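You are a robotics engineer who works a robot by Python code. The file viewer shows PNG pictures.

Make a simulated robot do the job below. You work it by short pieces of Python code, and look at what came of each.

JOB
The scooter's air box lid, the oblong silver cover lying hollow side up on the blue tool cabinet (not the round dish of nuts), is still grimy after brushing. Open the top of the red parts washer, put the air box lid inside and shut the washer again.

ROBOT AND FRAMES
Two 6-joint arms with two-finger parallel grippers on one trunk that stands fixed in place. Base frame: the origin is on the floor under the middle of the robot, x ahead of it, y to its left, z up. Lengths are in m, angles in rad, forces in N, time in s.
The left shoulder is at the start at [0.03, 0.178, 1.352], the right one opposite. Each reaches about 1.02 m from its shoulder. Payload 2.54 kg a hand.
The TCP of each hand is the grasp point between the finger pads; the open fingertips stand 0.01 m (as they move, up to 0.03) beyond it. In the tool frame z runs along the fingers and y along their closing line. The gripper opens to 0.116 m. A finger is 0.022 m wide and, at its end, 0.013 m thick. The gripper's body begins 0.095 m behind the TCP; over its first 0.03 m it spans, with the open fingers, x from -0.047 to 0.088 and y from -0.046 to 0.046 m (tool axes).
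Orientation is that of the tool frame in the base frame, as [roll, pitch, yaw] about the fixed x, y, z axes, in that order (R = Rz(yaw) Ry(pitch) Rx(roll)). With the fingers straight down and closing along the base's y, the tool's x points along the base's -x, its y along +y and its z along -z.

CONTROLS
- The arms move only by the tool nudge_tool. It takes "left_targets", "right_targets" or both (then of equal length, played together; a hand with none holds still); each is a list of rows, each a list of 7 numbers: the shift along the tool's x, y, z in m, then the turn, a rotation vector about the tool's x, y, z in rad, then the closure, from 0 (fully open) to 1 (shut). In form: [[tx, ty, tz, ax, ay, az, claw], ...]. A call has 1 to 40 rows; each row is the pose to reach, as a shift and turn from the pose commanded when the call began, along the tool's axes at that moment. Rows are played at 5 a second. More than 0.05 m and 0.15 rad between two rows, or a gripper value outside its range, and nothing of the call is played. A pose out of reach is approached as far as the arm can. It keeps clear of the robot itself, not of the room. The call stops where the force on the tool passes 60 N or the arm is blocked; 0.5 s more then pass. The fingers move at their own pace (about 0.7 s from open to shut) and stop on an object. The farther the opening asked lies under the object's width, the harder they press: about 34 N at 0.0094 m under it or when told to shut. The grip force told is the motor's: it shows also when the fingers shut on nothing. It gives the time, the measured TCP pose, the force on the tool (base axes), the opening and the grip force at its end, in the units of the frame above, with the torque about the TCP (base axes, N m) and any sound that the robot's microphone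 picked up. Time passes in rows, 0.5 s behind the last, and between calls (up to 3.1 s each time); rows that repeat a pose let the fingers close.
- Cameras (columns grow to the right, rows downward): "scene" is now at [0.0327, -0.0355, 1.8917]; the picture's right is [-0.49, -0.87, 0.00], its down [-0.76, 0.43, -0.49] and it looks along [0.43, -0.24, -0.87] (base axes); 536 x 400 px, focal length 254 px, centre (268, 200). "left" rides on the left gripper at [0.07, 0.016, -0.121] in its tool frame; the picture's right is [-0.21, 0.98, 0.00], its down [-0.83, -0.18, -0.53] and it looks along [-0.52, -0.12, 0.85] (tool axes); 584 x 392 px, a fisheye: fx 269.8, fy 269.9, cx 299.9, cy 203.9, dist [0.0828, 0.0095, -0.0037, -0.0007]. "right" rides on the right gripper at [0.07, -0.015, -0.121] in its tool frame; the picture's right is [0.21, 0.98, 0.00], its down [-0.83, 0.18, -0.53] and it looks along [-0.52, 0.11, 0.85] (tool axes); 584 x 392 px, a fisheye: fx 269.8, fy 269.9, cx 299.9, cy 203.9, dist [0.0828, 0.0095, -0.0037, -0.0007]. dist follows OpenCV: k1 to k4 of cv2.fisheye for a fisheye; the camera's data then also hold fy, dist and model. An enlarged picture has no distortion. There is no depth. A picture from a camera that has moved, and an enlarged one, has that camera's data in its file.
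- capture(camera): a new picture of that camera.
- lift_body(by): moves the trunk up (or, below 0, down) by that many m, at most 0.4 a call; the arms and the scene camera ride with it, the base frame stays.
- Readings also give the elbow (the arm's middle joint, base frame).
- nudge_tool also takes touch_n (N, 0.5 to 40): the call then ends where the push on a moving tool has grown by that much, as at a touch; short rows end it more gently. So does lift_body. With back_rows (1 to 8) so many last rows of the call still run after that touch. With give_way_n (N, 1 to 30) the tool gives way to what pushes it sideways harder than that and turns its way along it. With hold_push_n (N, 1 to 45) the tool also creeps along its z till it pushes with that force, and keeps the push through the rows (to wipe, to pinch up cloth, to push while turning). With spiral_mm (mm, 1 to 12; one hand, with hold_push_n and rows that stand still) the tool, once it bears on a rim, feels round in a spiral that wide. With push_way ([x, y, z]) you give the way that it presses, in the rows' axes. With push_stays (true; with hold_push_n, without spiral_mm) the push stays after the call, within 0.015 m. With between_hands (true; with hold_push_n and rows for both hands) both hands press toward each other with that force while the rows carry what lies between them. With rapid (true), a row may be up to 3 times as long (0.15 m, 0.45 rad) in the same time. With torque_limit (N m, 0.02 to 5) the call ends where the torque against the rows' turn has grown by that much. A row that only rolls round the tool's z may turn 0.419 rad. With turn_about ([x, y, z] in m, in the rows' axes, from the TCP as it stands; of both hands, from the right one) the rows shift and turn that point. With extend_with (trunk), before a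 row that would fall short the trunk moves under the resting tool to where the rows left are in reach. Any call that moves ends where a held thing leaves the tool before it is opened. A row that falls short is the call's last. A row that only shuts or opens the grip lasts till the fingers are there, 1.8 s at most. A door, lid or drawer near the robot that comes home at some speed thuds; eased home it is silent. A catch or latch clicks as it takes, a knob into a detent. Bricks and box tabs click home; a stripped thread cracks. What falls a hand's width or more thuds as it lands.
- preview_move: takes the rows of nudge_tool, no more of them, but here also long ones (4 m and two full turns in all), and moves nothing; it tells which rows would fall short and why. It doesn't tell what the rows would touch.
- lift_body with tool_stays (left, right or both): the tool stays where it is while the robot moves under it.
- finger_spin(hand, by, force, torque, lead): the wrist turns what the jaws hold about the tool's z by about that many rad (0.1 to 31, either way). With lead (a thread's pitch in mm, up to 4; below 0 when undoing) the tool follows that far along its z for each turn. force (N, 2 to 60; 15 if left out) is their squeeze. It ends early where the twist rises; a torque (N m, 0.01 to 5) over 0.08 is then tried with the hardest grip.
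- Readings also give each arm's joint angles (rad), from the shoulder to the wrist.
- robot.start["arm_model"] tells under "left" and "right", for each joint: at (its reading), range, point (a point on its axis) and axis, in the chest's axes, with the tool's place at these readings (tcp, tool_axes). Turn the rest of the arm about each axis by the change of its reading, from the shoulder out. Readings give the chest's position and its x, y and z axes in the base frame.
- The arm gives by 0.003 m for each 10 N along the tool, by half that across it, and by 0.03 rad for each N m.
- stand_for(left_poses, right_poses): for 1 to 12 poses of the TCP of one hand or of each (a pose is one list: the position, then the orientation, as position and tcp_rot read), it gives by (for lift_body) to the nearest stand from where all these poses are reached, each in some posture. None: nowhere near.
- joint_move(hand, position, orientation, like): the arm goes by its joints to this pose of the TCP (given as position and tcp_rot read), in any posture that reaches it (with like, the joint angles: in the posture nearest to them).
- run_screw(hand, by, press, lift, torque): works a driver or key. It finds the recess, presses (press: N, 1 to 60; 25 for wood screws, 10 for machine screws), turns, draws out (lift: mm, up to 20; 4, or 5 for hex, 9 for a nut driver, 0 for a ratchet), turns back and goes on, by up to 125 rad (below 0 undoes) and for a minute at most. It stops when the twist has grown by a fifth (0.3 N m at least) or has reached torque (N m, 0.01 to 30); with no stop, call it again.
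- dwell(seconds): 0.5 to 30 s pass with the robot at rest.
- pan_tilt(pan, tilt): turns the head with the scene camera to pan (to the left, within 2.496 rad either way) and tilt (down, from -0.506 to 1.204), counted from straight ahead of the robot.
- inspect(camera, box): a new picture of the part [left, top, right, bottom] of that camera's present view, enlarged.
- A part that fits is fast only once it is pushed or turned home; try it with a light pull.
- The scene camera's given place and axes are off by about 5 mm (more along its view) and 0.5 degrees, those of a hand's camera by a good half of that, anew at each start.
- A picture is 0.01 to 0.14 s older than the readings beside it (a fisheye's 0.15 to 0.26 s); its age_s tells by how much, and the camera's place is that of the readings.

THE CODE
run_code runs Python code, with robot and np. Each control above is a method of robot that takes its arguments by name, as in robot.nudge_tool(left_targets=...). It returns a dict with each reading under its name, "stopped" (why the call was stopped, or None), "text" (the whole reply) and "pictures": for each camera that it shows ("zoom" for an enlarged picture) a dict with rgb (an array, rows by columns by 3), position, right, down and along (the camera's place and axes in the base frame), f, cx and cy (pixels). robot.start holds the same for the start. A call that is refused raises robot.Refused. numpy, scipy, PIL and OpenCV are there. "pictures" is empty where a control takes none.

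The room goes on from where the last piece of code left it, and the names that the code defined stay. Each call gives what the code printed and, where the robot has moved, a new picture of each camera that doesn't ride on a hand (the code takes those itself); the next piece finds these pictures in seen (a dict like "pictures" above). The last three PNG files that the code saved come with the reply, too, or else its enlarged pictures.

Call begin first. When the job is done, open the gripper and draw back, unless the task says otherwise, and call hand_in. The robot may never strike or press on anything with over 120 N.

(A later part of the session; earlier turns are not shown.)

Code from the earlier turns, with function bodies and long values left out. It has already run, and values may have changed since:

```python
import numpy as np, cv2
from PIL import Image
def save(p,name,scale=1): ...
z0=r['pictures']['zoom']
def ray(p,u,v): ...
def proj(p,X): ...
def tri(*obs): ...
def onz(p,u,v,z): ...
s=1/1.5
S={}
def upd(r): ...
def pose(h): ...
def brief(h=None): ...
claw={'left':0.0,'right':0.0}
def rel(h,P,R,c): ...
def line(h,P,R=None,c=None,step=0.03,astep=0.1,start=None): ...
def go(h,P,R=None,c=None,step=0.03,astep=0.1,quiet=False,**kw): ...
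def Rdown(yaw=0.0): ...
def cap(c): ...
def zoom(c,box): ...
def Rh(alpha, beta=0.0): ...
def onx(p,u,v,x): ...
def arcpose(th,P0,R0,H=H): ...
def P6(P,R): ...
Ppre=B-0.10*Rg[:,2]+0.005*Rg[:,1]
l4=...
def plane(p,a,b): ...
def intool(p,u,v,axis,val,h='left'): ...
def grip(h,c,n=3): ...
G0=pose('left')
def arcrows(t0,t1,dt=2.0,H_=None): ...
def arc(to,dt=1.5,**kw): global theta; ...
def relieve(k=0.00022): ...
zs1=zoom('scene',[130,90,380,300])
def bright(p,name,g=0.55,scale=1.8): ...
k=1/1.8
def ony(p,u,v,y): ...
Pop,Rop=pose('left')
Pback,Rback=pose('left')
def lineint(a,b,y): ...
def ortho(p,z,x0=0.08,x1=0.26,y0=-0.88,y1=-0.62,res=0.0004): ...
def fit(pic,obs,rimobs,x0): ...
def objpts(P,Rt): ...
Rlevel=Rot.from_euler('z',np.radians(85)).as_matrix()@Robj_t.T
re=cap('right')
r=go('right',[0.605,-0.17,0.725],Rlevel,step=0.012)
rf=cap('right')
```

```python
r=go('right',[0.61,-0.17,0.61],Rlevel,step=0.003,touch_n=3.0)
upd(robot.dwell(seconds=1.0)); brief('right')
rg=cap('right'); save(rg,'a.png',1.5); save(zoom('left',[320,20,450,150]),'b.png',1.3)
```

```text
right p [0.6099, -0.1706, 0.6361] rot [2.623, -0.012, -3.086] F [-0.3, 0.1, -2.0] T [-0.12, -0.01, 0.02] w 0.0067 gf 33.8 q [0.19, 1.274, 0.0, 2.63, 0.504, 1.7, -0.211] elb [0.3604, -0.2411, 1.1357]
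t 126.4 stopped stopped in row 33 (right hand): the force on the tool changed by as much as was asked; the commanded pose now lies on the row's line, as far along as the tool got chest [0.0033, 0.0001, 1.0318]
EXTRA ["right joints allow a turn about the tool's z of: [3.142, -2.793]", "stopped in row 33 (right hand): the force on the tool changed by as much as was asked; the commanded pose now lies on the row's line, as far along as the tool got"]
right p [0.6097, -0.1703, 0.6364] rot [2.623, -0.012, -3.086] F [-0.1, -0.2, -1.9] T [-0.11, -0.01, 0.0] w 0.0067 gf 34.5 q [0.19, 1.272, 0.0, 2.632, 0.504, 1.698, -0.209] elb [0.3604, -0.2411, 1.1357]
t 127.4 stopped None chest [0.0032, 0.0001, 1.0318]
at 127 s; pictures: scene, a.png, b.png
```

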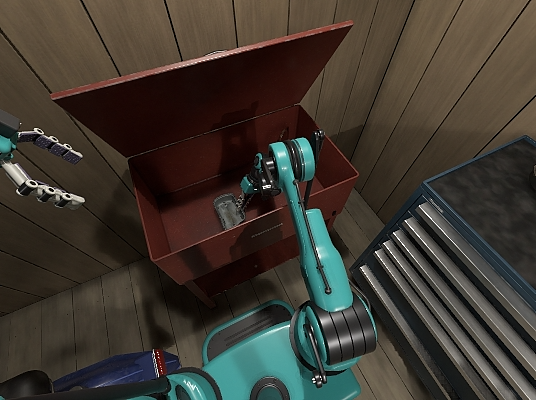

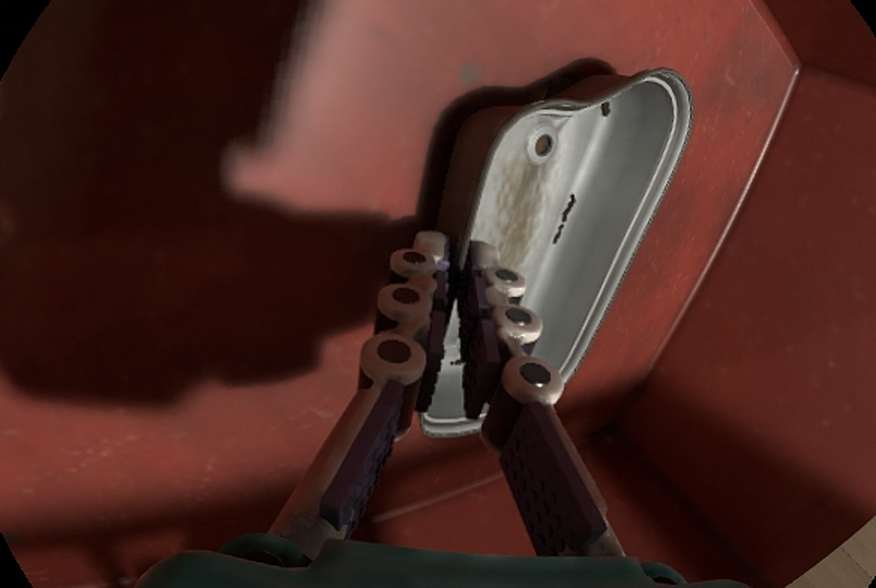

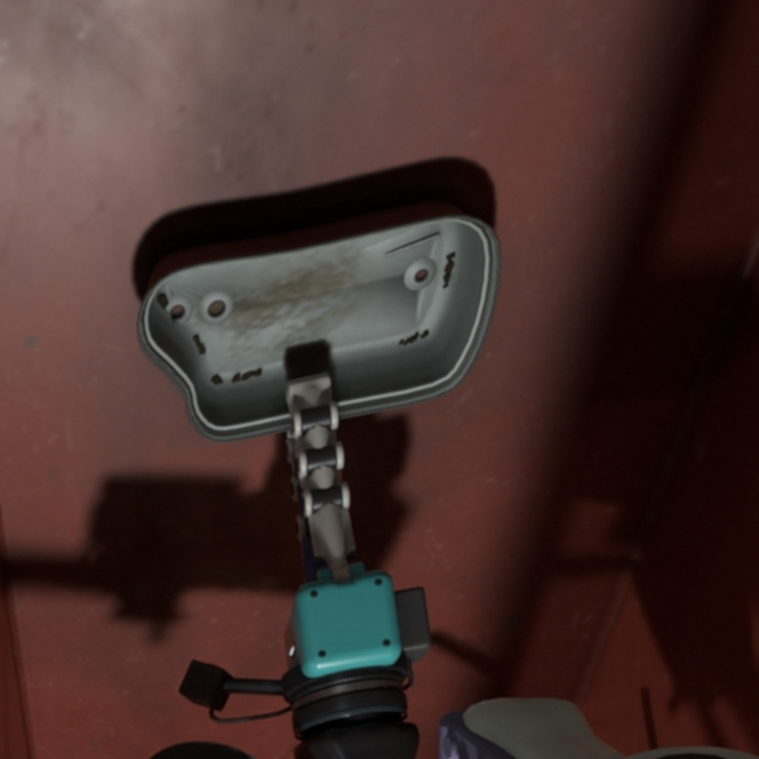

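```python
p,R=pose('right')
d=R.T@np.array([0,0,-0.002])
upd(robot.nudge_tool(right_targets=[[*map(float,d*f),0,0,0,1.0] for f in (0.5,1,1,1,1)])); brief('right')
```

```text
right p [0.6101, -0.1698, 0.635] rot [2.621, -0.008, -3.088] F [0.3, 0.0, -0.4] T [-0.1, -0.11, -0.05] w 0.0067 gf 34.1 q [0.19, 1.274, 0.0, 2.635, 0.506, 1.696, -0.211] elb [0.3604, -0.2411, 1.1357]
t 128.5 stopped None chest [0.003, 0.0001, 1.0319]
at 129 s; pictures: scene
```

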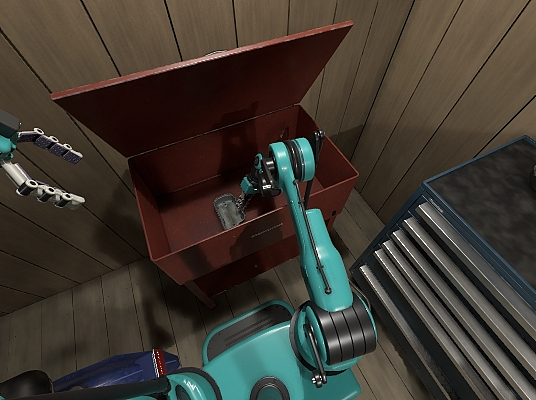

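```python
claw['right']=0.78
upd(robot.nudge_tool(right_targets=[[0,0,0,0,0,0,c] for c in (0.9,0.84,0.78,0.78,0.78)])); brief('right')
save(cap('right'),'a.png',1.5)
p,R=pose('right')
go('right',p-0.05*R[:,2]+[0,0,0.005],R,step=0.005)
save(cap('right'),'b.png',1.5); save(zoom('left',[320,20,450,150]),'c.png',1.3)
```

```text
right p [0.6097, -0.1704, 0.6341] rot [2.618, -0.016, -3.087] F [1.1, -0.1, -0.1] T [-0.04, 0.02, -0.01] w 0.025 gf 0.1 q [0.192, 1.279, 0.0, 2.632, 0.508, 1.703, -0.208] elb [0.3628, -0.2427, 1.1329]
t 130.5 stopped None chest [0.003, 0.0001, 1.0318]
right p [0.6118, -0.1952, 0.6808] rot [2.618, -0.016, -3.087] F [0.1, 0.2, 0.3] T [-0.01, 0.0, 0.0] w 0.025 gf 0.0 q [0.232, 1.173, 0.0, 2.56, 0.503, 1.723, -0.244] elb [0.3452, -0.2514, 1.1676]
t 133.3 stopped None chest [0.003, 0.0001, 1.0318]
EXTRA ["right joints allow a turn about the tool's z of: [3.142, -2.618]"]
at 133 s; pictures: scene, a.png, b.png, c.png
```

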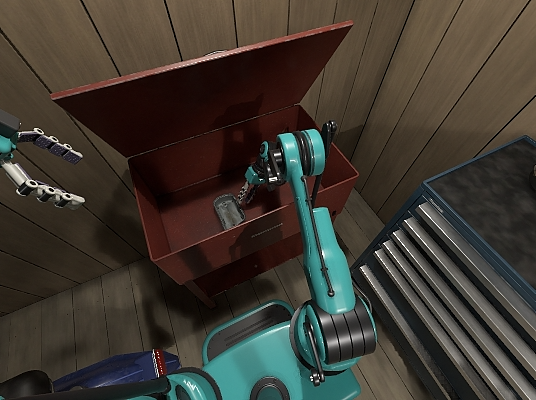

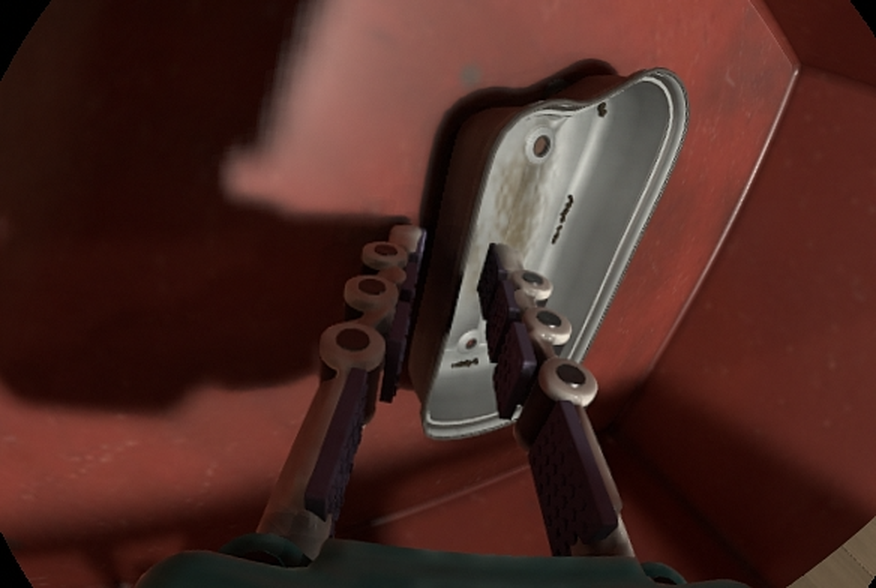

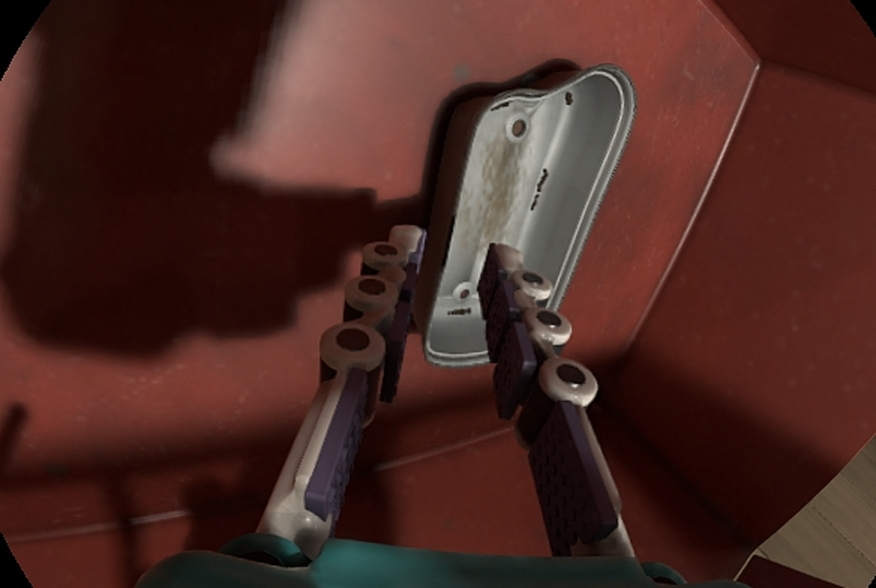

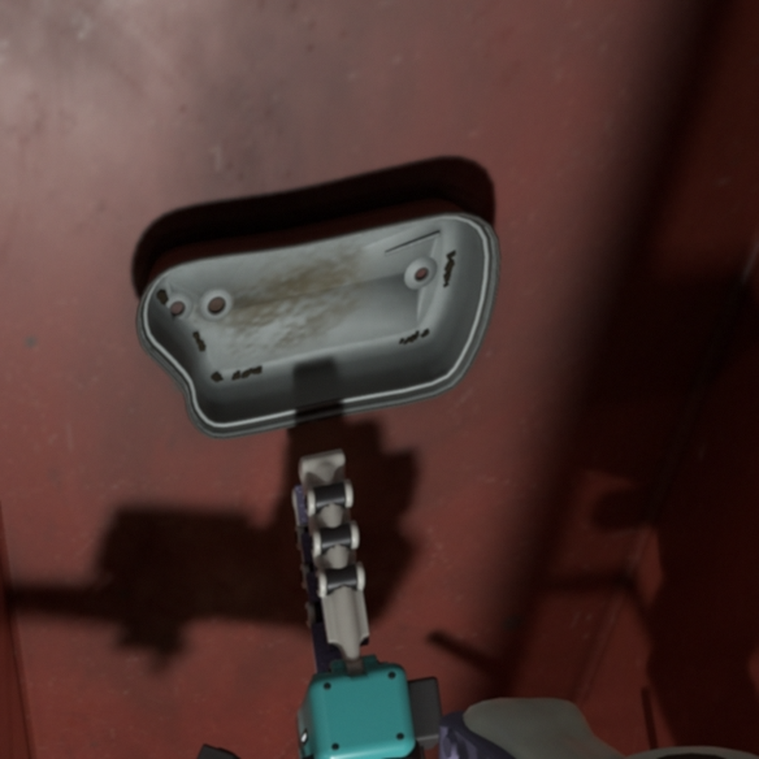

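```python
go('right',[0.60,-0.18,0.735],Rlevel,step=0.015,quiet=True)
go('right',[0.565,-0.17,0.81],Rlevel,step=0.02,quiet=True)
go('right',[0.53,-0.20,0.92],Rlevel,step=0.02,quiet=True)
go('right',[0.47,-0.22,0.98],Rlevel,step=0.02,quiet=True)
go('right',[0.40,-0.30,1.08],Rlevel,step=0.025)
rows=line('right',[0.25,-0.54,1.15],Rdown(0)); pv=robot.preview_move(right_targets=rows)['text']; print(pv)
if 'every row' in pv: go('right',[0.25,-0.54,1.15],Rdown(0),c=0.0)
r=upd(robot.lift_body(by=1.4004-S['chest position'][2])); brief()
```

```text
EXTRA ["right joints allow a turn about the tool's z of: [3.142, -2.618]"]
EXTRA ["right joints allow a turn about the tool's z of: [3.142, -2.793]"]
EXTRA ["right joints allow a turn about the tool's z of: [3.142, -2.618]"]
EXTRA ["right joints allow a turn about the tool's z of: [3.316, -2.618]"]
right p [0.4005, -0.2994, 1.0794] rot [2.619, -0.017, -3.08] F [0.5, 0.4, -0.7] T [0.01, 0.0, 0.0] w 0.025 gf 0.0 q [0.571, 0.103, 0.0, 1.85, 0.429, 1.881, -0.56] elb [0.0635, -0.1988, 1.3864]
t 141.7 stopped None chest [0.003, 0.0004, 1.0309]
EXTRA ["right joints allow a turn about the tool's z of: [3.491, -2.443]"]
every row is in reach
right p [0.2498, -0.5405, 1.1502] rot [3.14, 0.002, -3.139] F [-0.3, 0.0, -0.4] T [0.01, 0.01, -0.02] w 0.1159 gf 0.1 q [1.031, -0.009, 0.0, 1.539, 0.005, 1.571, -1.033] elb [0.0263, -0.1751, 1.3877]
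t 145.1 stopped None chest [0.0025, 0.0001, 1.031]
EXTRA ["right joints allow a turn about the tool's z of: [4.014, -1.92]"]
left p [0.4499, 0.1687, 1.5771] rot [-3.021, 0.442, 1.642] F [0.0, 0.7, 0.2] T [-0.01, 0.0, 0.01] w 0.1161 gf 0.1 q [0.22, 0.073, 0.0, 1.424, 0.422, 1.752, -1.709] elb [0.058, 0.183, 1.7521]
right p [0.2495, -0.5418, 1.5191] rot [3.138, 0.002, -3.139] F [-0.4, -1.3, -0.5] T [-0.01, 0.0, -0.04] w 0.1159 gf 0.1 q [1.033, -0.009, 0.0, 1.534, 0.005, 1.571, -1.035] elb [0.0293, -0.1771, 1.7522]
t 150.2 stopped None chest [0.0021, -0.0005, 1.3991]
at 150 s; pictures: scene
```

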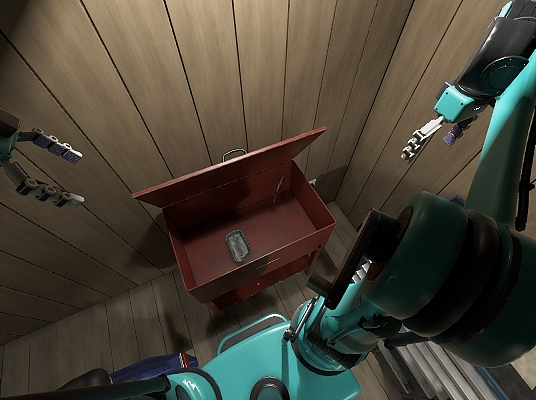

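```python
go('left',[0.55,0.05,1.40],Rop,c=0.74)
rows=line('left',Pback,Rop,step=0.02); pv=robot.preview_move(left_targets=rows)['text']; print(pv)
if 'every row' in pv:
    go('left',Pback,Rop,step=0.02)
    go('left',Pop-0.05*Rop[:,2],Rop,step=0.01)
    save(cap('left'),'a.png',1.5)
```

```text
left p [0.5503, 0.0504, 1.4019] rot [-3.026, 0.442, 1.639] F [-0.2, 0.1, -0.9] T [0.01, 0.01, 0.02] w 0.0303 gf 0.2 q [-0.037, 0.374, 0.0, 1.897, 0.454, 1.639, -1.475] elb [0.1586, 0.1746, 1.7285]
t 153.2 stopped None chest [0.0025, -0.0008, 1.3991]
EXTRA ["left joints allow a turn about the tool's z of: [1.396, -4.363]"]
every row is in reach
left p [0.7282, -0.1357, 1.3498] rot [-3.016, 0.447, 1.643] F [0.1, -0.6, 0.5] T [0.0, 0.02, 0.0] w 0.0303 gf 0.1 q [-0.278, 1.131, 0.0, 1.504, 0.463, 1.539, -1.258] elb [0.3382, 0.091, 1.5518]
t 156.6 stopped None chest [0.0041, -0.0015, 1.3981]
EXTRA ["left joints allow a turn about the tool's z of: [1.745, -4.189]"]
left p [0.7209, -0.1672, 1.2796] rot [-3.028, 0.446, 1.637] F [0.5, -0.7, -0.6] T [0.0, -0.01, -0.01] w 0.0303 gf 0.1 q [-0.323, 1.145, 0.0, 1.702, 0.456, 1.511, -1.223] elb [0.3344, 0.0727, 1.5468]
t 158.7 stopped None chest [0.0045, -0.0017, 1.398]
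EXTRA ["left joints allow a turn about the tool's z of: [1.745, -4.189]"]
at 159 s; pictures: scene, a.png
```

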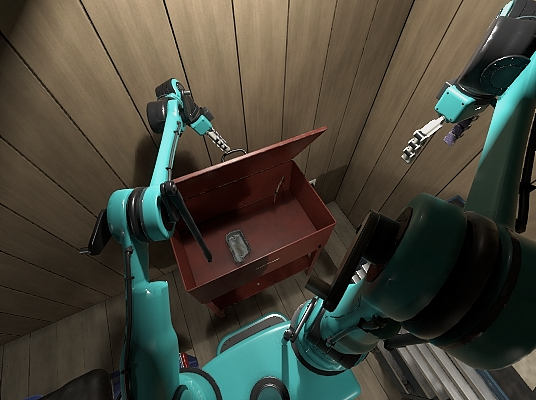

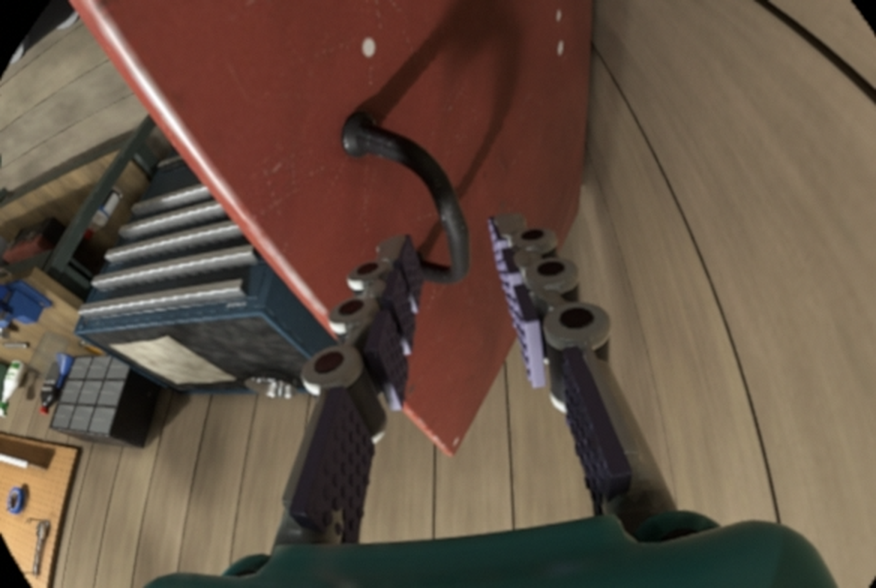

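```python
r=go('left',Pop,Rop,step=0.005,touch_n=5)
save(cap('left'),'a.png',1.5)
if r['stopped'] is None:
    grip('left',1.0)
    if 0.009<S['left_gripper_width']<0.015:
        theta=61.0
        arc(48,1.0)
        save(cap('left'),'b.png',1.5)
```

```text
left p [0.7168, -0.1894, 1.2357] rot [-3.019, 0.446, 1.642] F [0.8, 0.7, 0.6] T [0.03, 0.02, -0.06] w 0.0303 gf 0.0 q [-0.351, 1.215, 0.0, 1.768, 0.457, 1.506, -1.194] elb [0.3428, 0.0651, 1.5222]
t 161.8 stopped None chest [0.0043, -0.0018, 1.398]
EXTRA ["left joints allow a turn about the tool's z of: [1.745, -4.189]"]
left p [0.7166, -0.1893, 1.2361] rot [-3.016, 0.443, 1.654] F [-1.6, -1.6, 1.1] T [0.04, 0.02, 0.43] w 0.0118 gf 34.1 q [-0.351, 1.21, 0.0, 1.772, 0.456, 1.503, -1.182] elb [0.3419, 0.067, 1.5251]
t 163.0 stopped None chest [0.004, -0.002, 1.398]
left p [0.6351, -0.1892, 1.1946] rot [3.011, 0.455, 1.545] F [0.6, -0.3, 2.1] T [-0.09, -0.01, 0.58] w 0.0118 gf 33.6 q [-0.421, 0.89, 0.0, 2.255, 0.375, 1.278, -1.201] elb [0.2803, 0.0667, 1.6191]
t 166.1 stopped None chest [0.0036, -0.002, 1.3981]
theta 48 rot [ 0.4 48.2  1.6] Fn 1.9 Fe 1.2
at 166 s; pictures: scene, a.png, b.png
```

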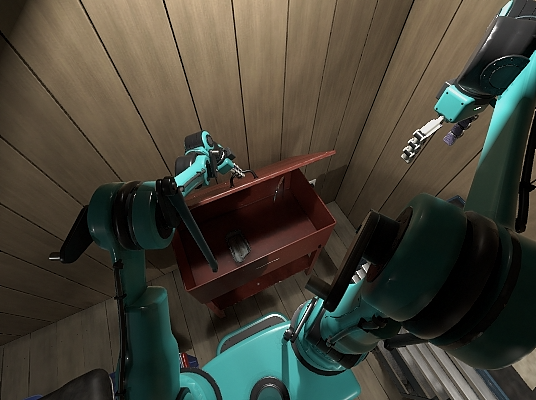

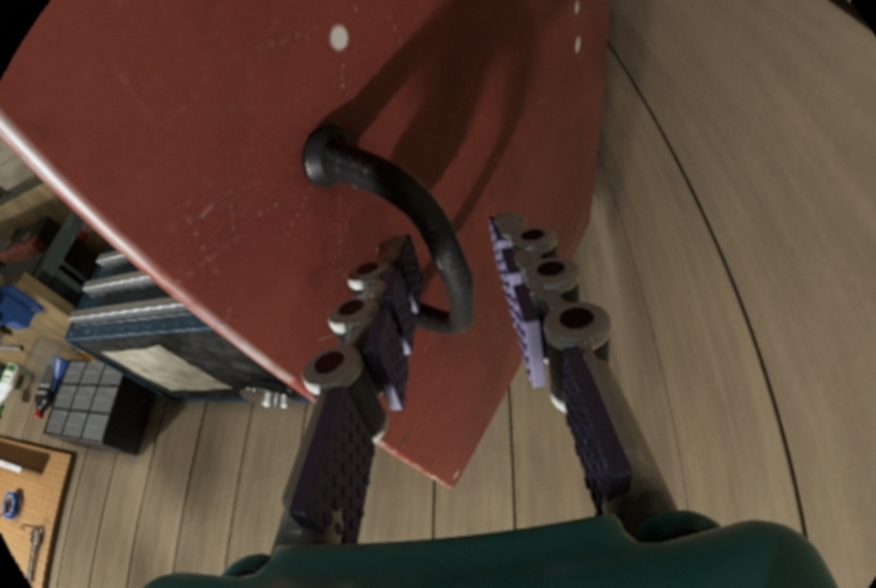

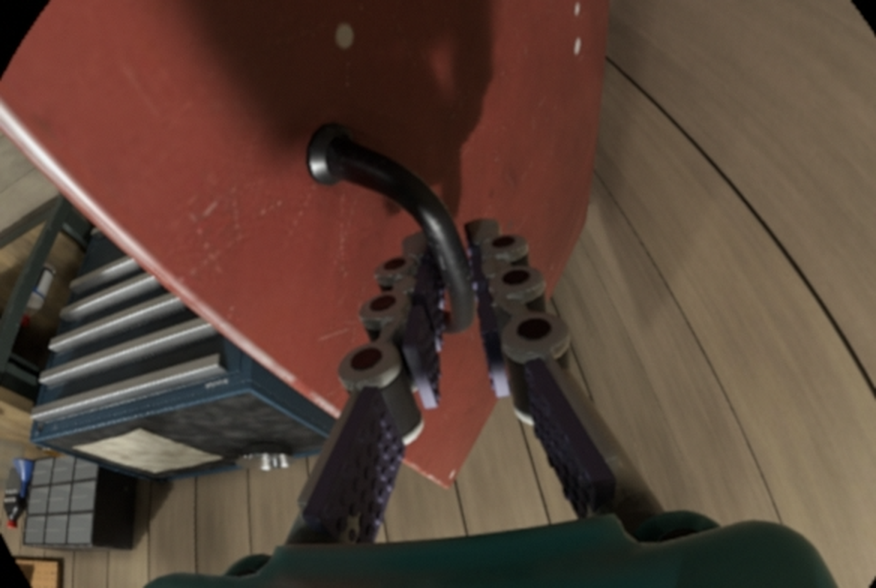

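```python
def chk():
    if np.linalg.norm(S['left_ft_force'])>6: relieve()
    assert np.linalg.norm(S['left_ft_force'])<15 and 0.009<S['left_gripper_width']<0.015
upd(robot.lift_body(by=-0.21,tool_stays='left')); brief(); chk()
arc(34,1.5); chk()
upd(robot.lift_body(by=-0.15,tool_stays='left')); brief(); chk()
arc(20,1.5); chk()
arc(6,1.2); chk()
save(cap('left'),'a.png',1.5)
```

```text
left p [0.6356, -0.1892, 1.195] rot [3.016, 0.452, 1.547] F [0.2, -2.6, -0.2] T [0.01, 0.04, 0.54] w 0.0118 gf 33.6 q [-0.421, 0.63, 0.0, 1.763, 0.375, 1.279, -1.201] elb [0.2206, 0.0915, 1.4803]
right p [0.2503, -0.5431, 1.3093] rot [3.138, 0.002, -3.139] F [-0.5, -0.2, -1.0] T [0.01, 0.02, 0.0] w 0.1159 gf 0.0 q [1.031, -0.012, 0.0, 1.536, 0.005, 1.569, -1.033] elb [0.0275, -0.1736, 1.5472]
t 169.8 stopped None chest [0.0028, -0.0038, 1.1923]
left p [0.5601, -0.1871, 1.1305] rot [2.747, 0.44, 1.43] F [-0.9, -4.3, 1.3] T [-0.09, 0.09, 0.58] w 0.0118 gf 33.9 q [-0.517, 0.415, 0.0, 2.15, 0.262, 1.042, -1.176] elb [0.1526, 0.1058, 1.5215]
t 172.2 stopped None chest [0.0022, -0.0025, 1.1911]
theta 34 rot [-0.1 34.6  1.5] Fn 0.6 Fe 1.5
left p [0.5598, -0.188, 1.1304] rot [2.744, 0.437, 1.432] F [0.0, -6.4, -0.1] T [-0.21, -0.07, 0.36] w 0.0118 gf 34.0 q [-0.52, 0.262, 0.0, 1.714, 0.257, 1.04, -1.171] elb [0.106, 0.1314, 1.3833]
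right p [0.2511, -0.5443, 1.159] rot [3.138, 0.002, -3.139] F [-1.0, 0.7, -0.5] T [-0.01, 0.03, 0.03] w 0.1159 gf 0.0 q [1.03, -0.01, 0.0, 1.534, 0.003, 1.569, -1.031] elb [0.0305, -0.1729, 1.3935]
t 175.1 stopped None chest [0.0033, -0.0024, 1.041]
left p [0.5597, -0.188, 1.1303] rot [2.744, 0.437, 1.432] F [-1.7, -2.2, 1.3] T [-0.23, -0.02, 0.37] w 0.0118 gf 34.2 q [-0.52, 0.264, 0.0, 1.714, 0.257, 1.04, -1.171] elb [0.1086, 0.1309, 1.3846]
t 175.7 stopped None chest [0.0032, -0.0019, 1.0409]
left p [0.502, -0.1867, 1.0498] rot [2.482, 0.394, 1.322] F [-3.0, -2.9, -0.4] T [-0.34, 0.02, 0.27] w 0.0118 gf 33.5 q [-0.639, 0.127, 0.0, 2.093, 0.065, 0.819, -1.07] elb [0.0645, 0.149, 1.3938]
t 178.5 stopped None chest [0.0029, -0.0019, 1.0409]
theta 20 rot [-0.4 20.4  1.4] Fn -1.4 Fe 2.7
left p [0.4663, -0.1882, 0.9576] rot [2.228, 0.327, 1.231] F [-5.2, -10.0, 1.3] T [-0.3, 0.01, 0.36] w 0.0118 gf 33.9 q [-0.756, 0.29, 0.0, 2.601, -0.237, 0.637, -0.873] elb [0.1009, 0.1091, 1.38]
t 181.4 stopped None chest [0.0012, -0.0032, 1.0408]
theta 6 rot [-0.8  6.3  1.2] Fn 0.7 Fe 5.3
left p [0.4661, -0.1882, 0.9571] rot [2.229, 0.326, 1.23] F [-1.9, -4.7, 0.2] T [-0.39, 0.02, 0.11] w 0.0118 gf 33.7 q [-0.759, 0.293, 0.0, 2.602, -0.244, 0.637, -0.866] elb [0.1053, 0.1097, 1.3812]
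t 182.0 stopped None chest [0.0012, -0.0016, 1.0412]
at 182 s; pictures: scene, a.png
```

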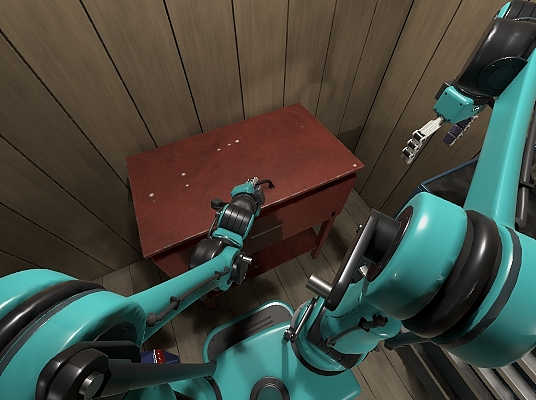

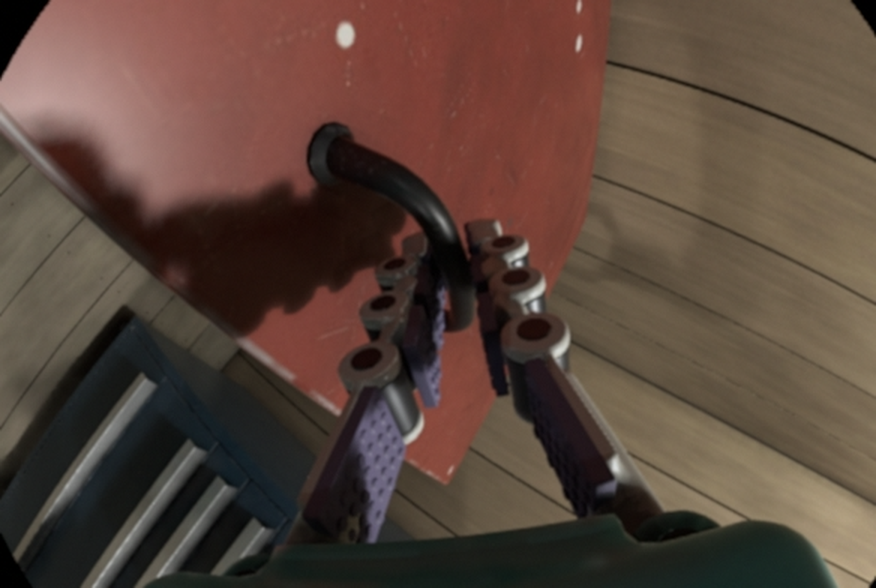

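```python
relieve()
r=arc(-0.7,0.3,touch_n=6)
upd(robot.dwell(seconds=0.5)); brief('left'); print(G0[0])
```

```text
left p [0.4666, -0.1887, 0.9562] rot [2.23, 0.326, 1.233] F [-2.7, 2.6, 0.2] T [-0.32, 0.06, 0.32] w 0.0118 gf 33.7 q [-0.761, 0.293, 0.0, 2.602, -0.248, 0.637, -0.862] elb [0.1053, 0.1097, 1.3812]
t 183.2 stopped None chest [0.0014, -0.0011, 1.0412]
left p [0.4599, -0.1883, 0.9174] rot [2.128, 0.291, 1.205] F [-3.0, 1.9, 1.7] T [-0.29, 0.1, 0.41] w 0.0118 gf 33.5 q [-0.803, 0.473, 0.0, 2.85, -0.415, 0.585, -0.747] elb [0.1403, 0.0637, 1.3568]
t 188.1 stopped stopped in row 22 (left hand): the force on the tool changed by as much as was asked; the commanded pose now lies on the row's line, as far along as the tool got chest [0.0009, -0.0011, 1.0412]
theta -0.7 rot [-0.9  0.5  1.5] Fn 1.7 Fe 3.0
EXTRA ["stopped in row 22 (left hand): the force on the tool changed by as much as was asked; the commanded pose now lies on the row's line, as far along as the tool got"]
left p [0.4599, -0.1883, 0.9174] rot [2.128, 0.291, 1.205] F [-3.3, 2.1, 1.9] T [-0.27, 0.12, 0.38] w 0.0118 gf 33.7 q [-0.803, 0.473, 0.0, 2.85, -0.415, 0.585, -0.747] elb [0.1403, 0.0637, 1.3568]
t 188.6 stopped None chest [0.0009, -0.0011, 1.0412]
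[ 0.4599 -0.1889  0.9188]
at 189 s; pictures: scene
```

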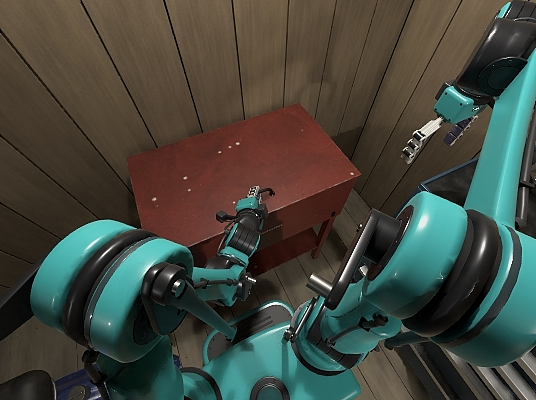

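```python
claw['left']=0.76
upd(robot.nudge_tool(left_targets=[[0,0,0,0,0,0,c] for c in (0.87,0.8,0.76,0.76)])); brief('left')
p,R=pose('left')
go('left',p-0.05*R[:,2]+[0,0,0.002],R,step=0.005,touch_n=5)
go('left',Ppre,Rh(np.radians(38),np.radians(22)),c=0.7,step=0.012); upd(robot.dwell(seconds=0.5))
lf=cap('left')
Image.fromarray(np.hstack([l4['rgb'],lf['rgb']])).save('a.png')
for nm,X,uv in [('spot',None,None)]: pass
go('left',[0.36,0.05,1.15],Rh(np.radians(70),np.radians(10)),c=0.0)
upd(robot.lift_body(by=0.31)); brief()
robot.pan_tilt(pan=-0.517,tilt=1.054)
zf=zoom('scene',[130,120,350,310]); Image.fromarray(np.hstack([z0['rgb'],zf['rgb']])).save('b.png')
for nm,uv in dict(FR=(459,165),FL=(135,334),hR=(317,207)).items():
    print(nm,uv,proj(zf,onz(z0,*uv,0.868)).round(1))
save(zoom('right',[40,0,330,200]),'c.png',1.3)
```

```text
left p [0.4592, -0.1898, 0.9187] rot [2.128, 0.275, 1.195] F [0.3, 0.0, 0.2] T [-0.03, 0.01, 0.0] w 0.028 gf 0.1 q [-0.803, 0.471, 0.0, 2.84, -0.41, 0.588, -0.768] elb [0.1422, 0.0621, 1.357]
t 190.4 stopped None chest [0.0014, -0.0014, 1.0412]
left p [0.4229, -0.1667, 0.9449] rot [2.128, 0.275, 1.195] F [1.0, 0.0, 0.1] T [-0.03, -0.01, 0.03] w 0.028 gf 0.0 q [-0.836, 0.304, 0.0, 2.798, -0.454, 0.6, -0.716] elb [0.1032, 0.0974, 1.3795]
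t 193.6 stopped None chest [0.0012, -0.0013, 1.0412]
EXTRA ["left joints allow a turn about the tool's z of: [2.269, -3.665]"]
left p [0.3989, -0.1589, 0.9656] rot [2.201, 0.233, 1.255] F [0.0, -0.7, 0.8] T [0.0, -0.01, 0.04] w 0.0344 gf 0.0 q [-0.909, 0.134, 0.0, 2.63, -0.536, 0.726, -0.611] elb [0.0587, 0.139, 1.3919]
t 194.7 stopped None chest [0.0005, -0.0013, 1.0418]
EXTRA ["left joints allow a turn about the tool's z of: [2.269, -3.491]"]
left p [0.357, 0.0491, 1.1488] rot [2.783, 0.169, 1.512] F [0.4, -0.2, 0.3] T [0.0, -0.02, 0.01] w 0.1158 gf 0.0 q [-0.335, -0.499, 0.0, 1.492, 0.059, 1.178, -1.278] elb [-0.1294, 0.2324, 1.348]
t 197.8 stopped None chest [0.0004, -0.0009, 1.0418]
EXTRA ["left joints allow a turn about the tool's z of: [1.745, -4.189]"]
left p [0.3571, 0.0492, 1.4596] rot [2.783, 0.167, 1.512] F [-0.7, 0.1, 0.0] T [-0.01, -0.03, 0.04] w 0.1158 gf 0.0 q [-0.337, -0.501, 0.0, 1.487, 0.056, 1.18, -1.274] elb [-0.1339, 0.2354, 1.663]
right p [0.2514, -0.543, 1.4675] rot [3.138, 0.002, -3.139] F [0.3, 0.1, -0.3] T [0.0, -0.01, 0.0] w 0.1159 gf 0.0 q [1.031, -0.005, 0.0, 1.532, 0.003, 1.571, -1.033] elb [0.0306, -0.1761, 1.7026]
t 202.1 stopped None chest [0.0016, -0.0015, 1.3486]
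FR (459, 165) [458.8 164.6]
FL (135, 334) [134.3 334. ]
hR (317, 207) [316.6 206.7]
at 203 s; pictures: scene, a.png, b.png, c.png
```

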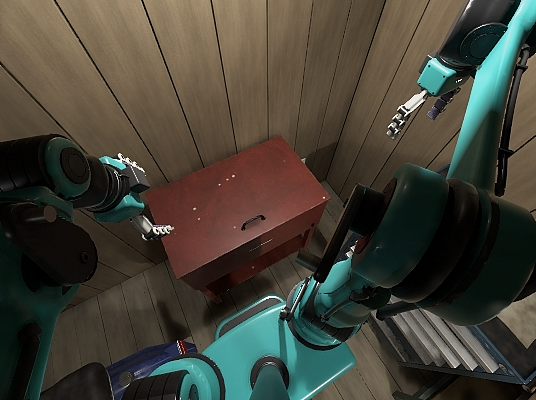

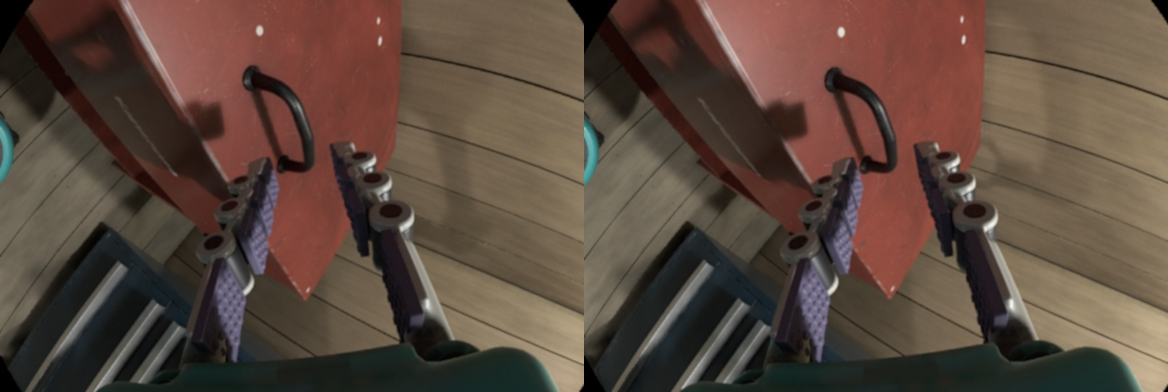

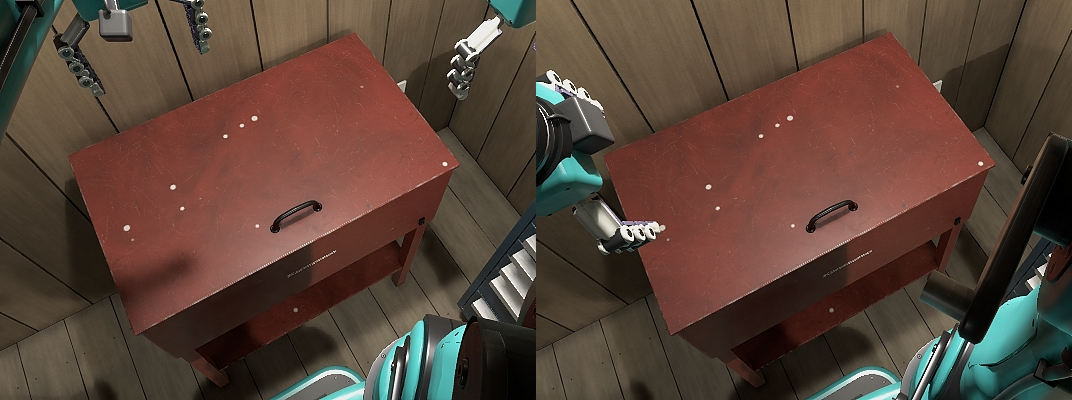

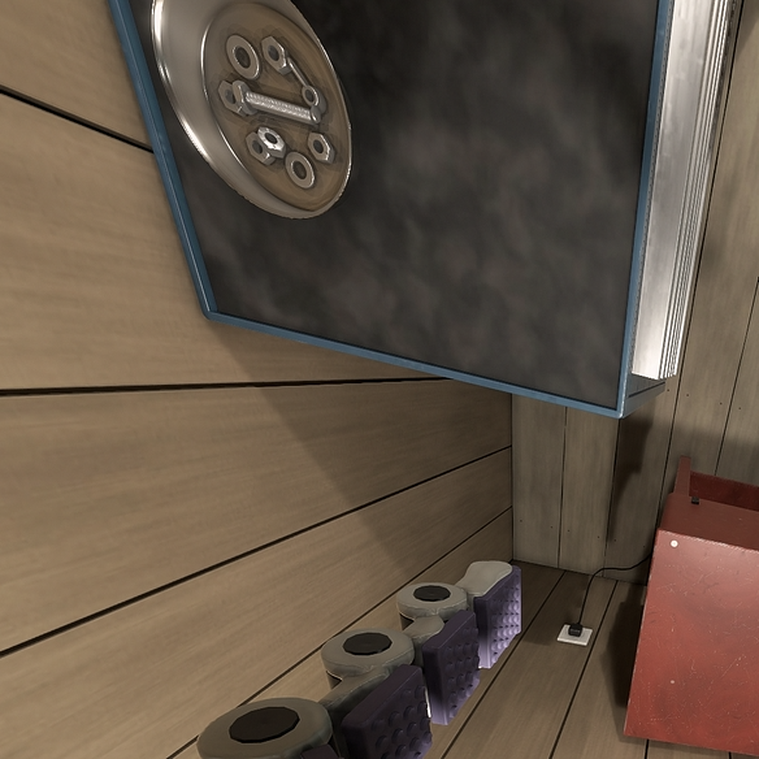

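Request:
hand_in()

```text
Handed in.
```

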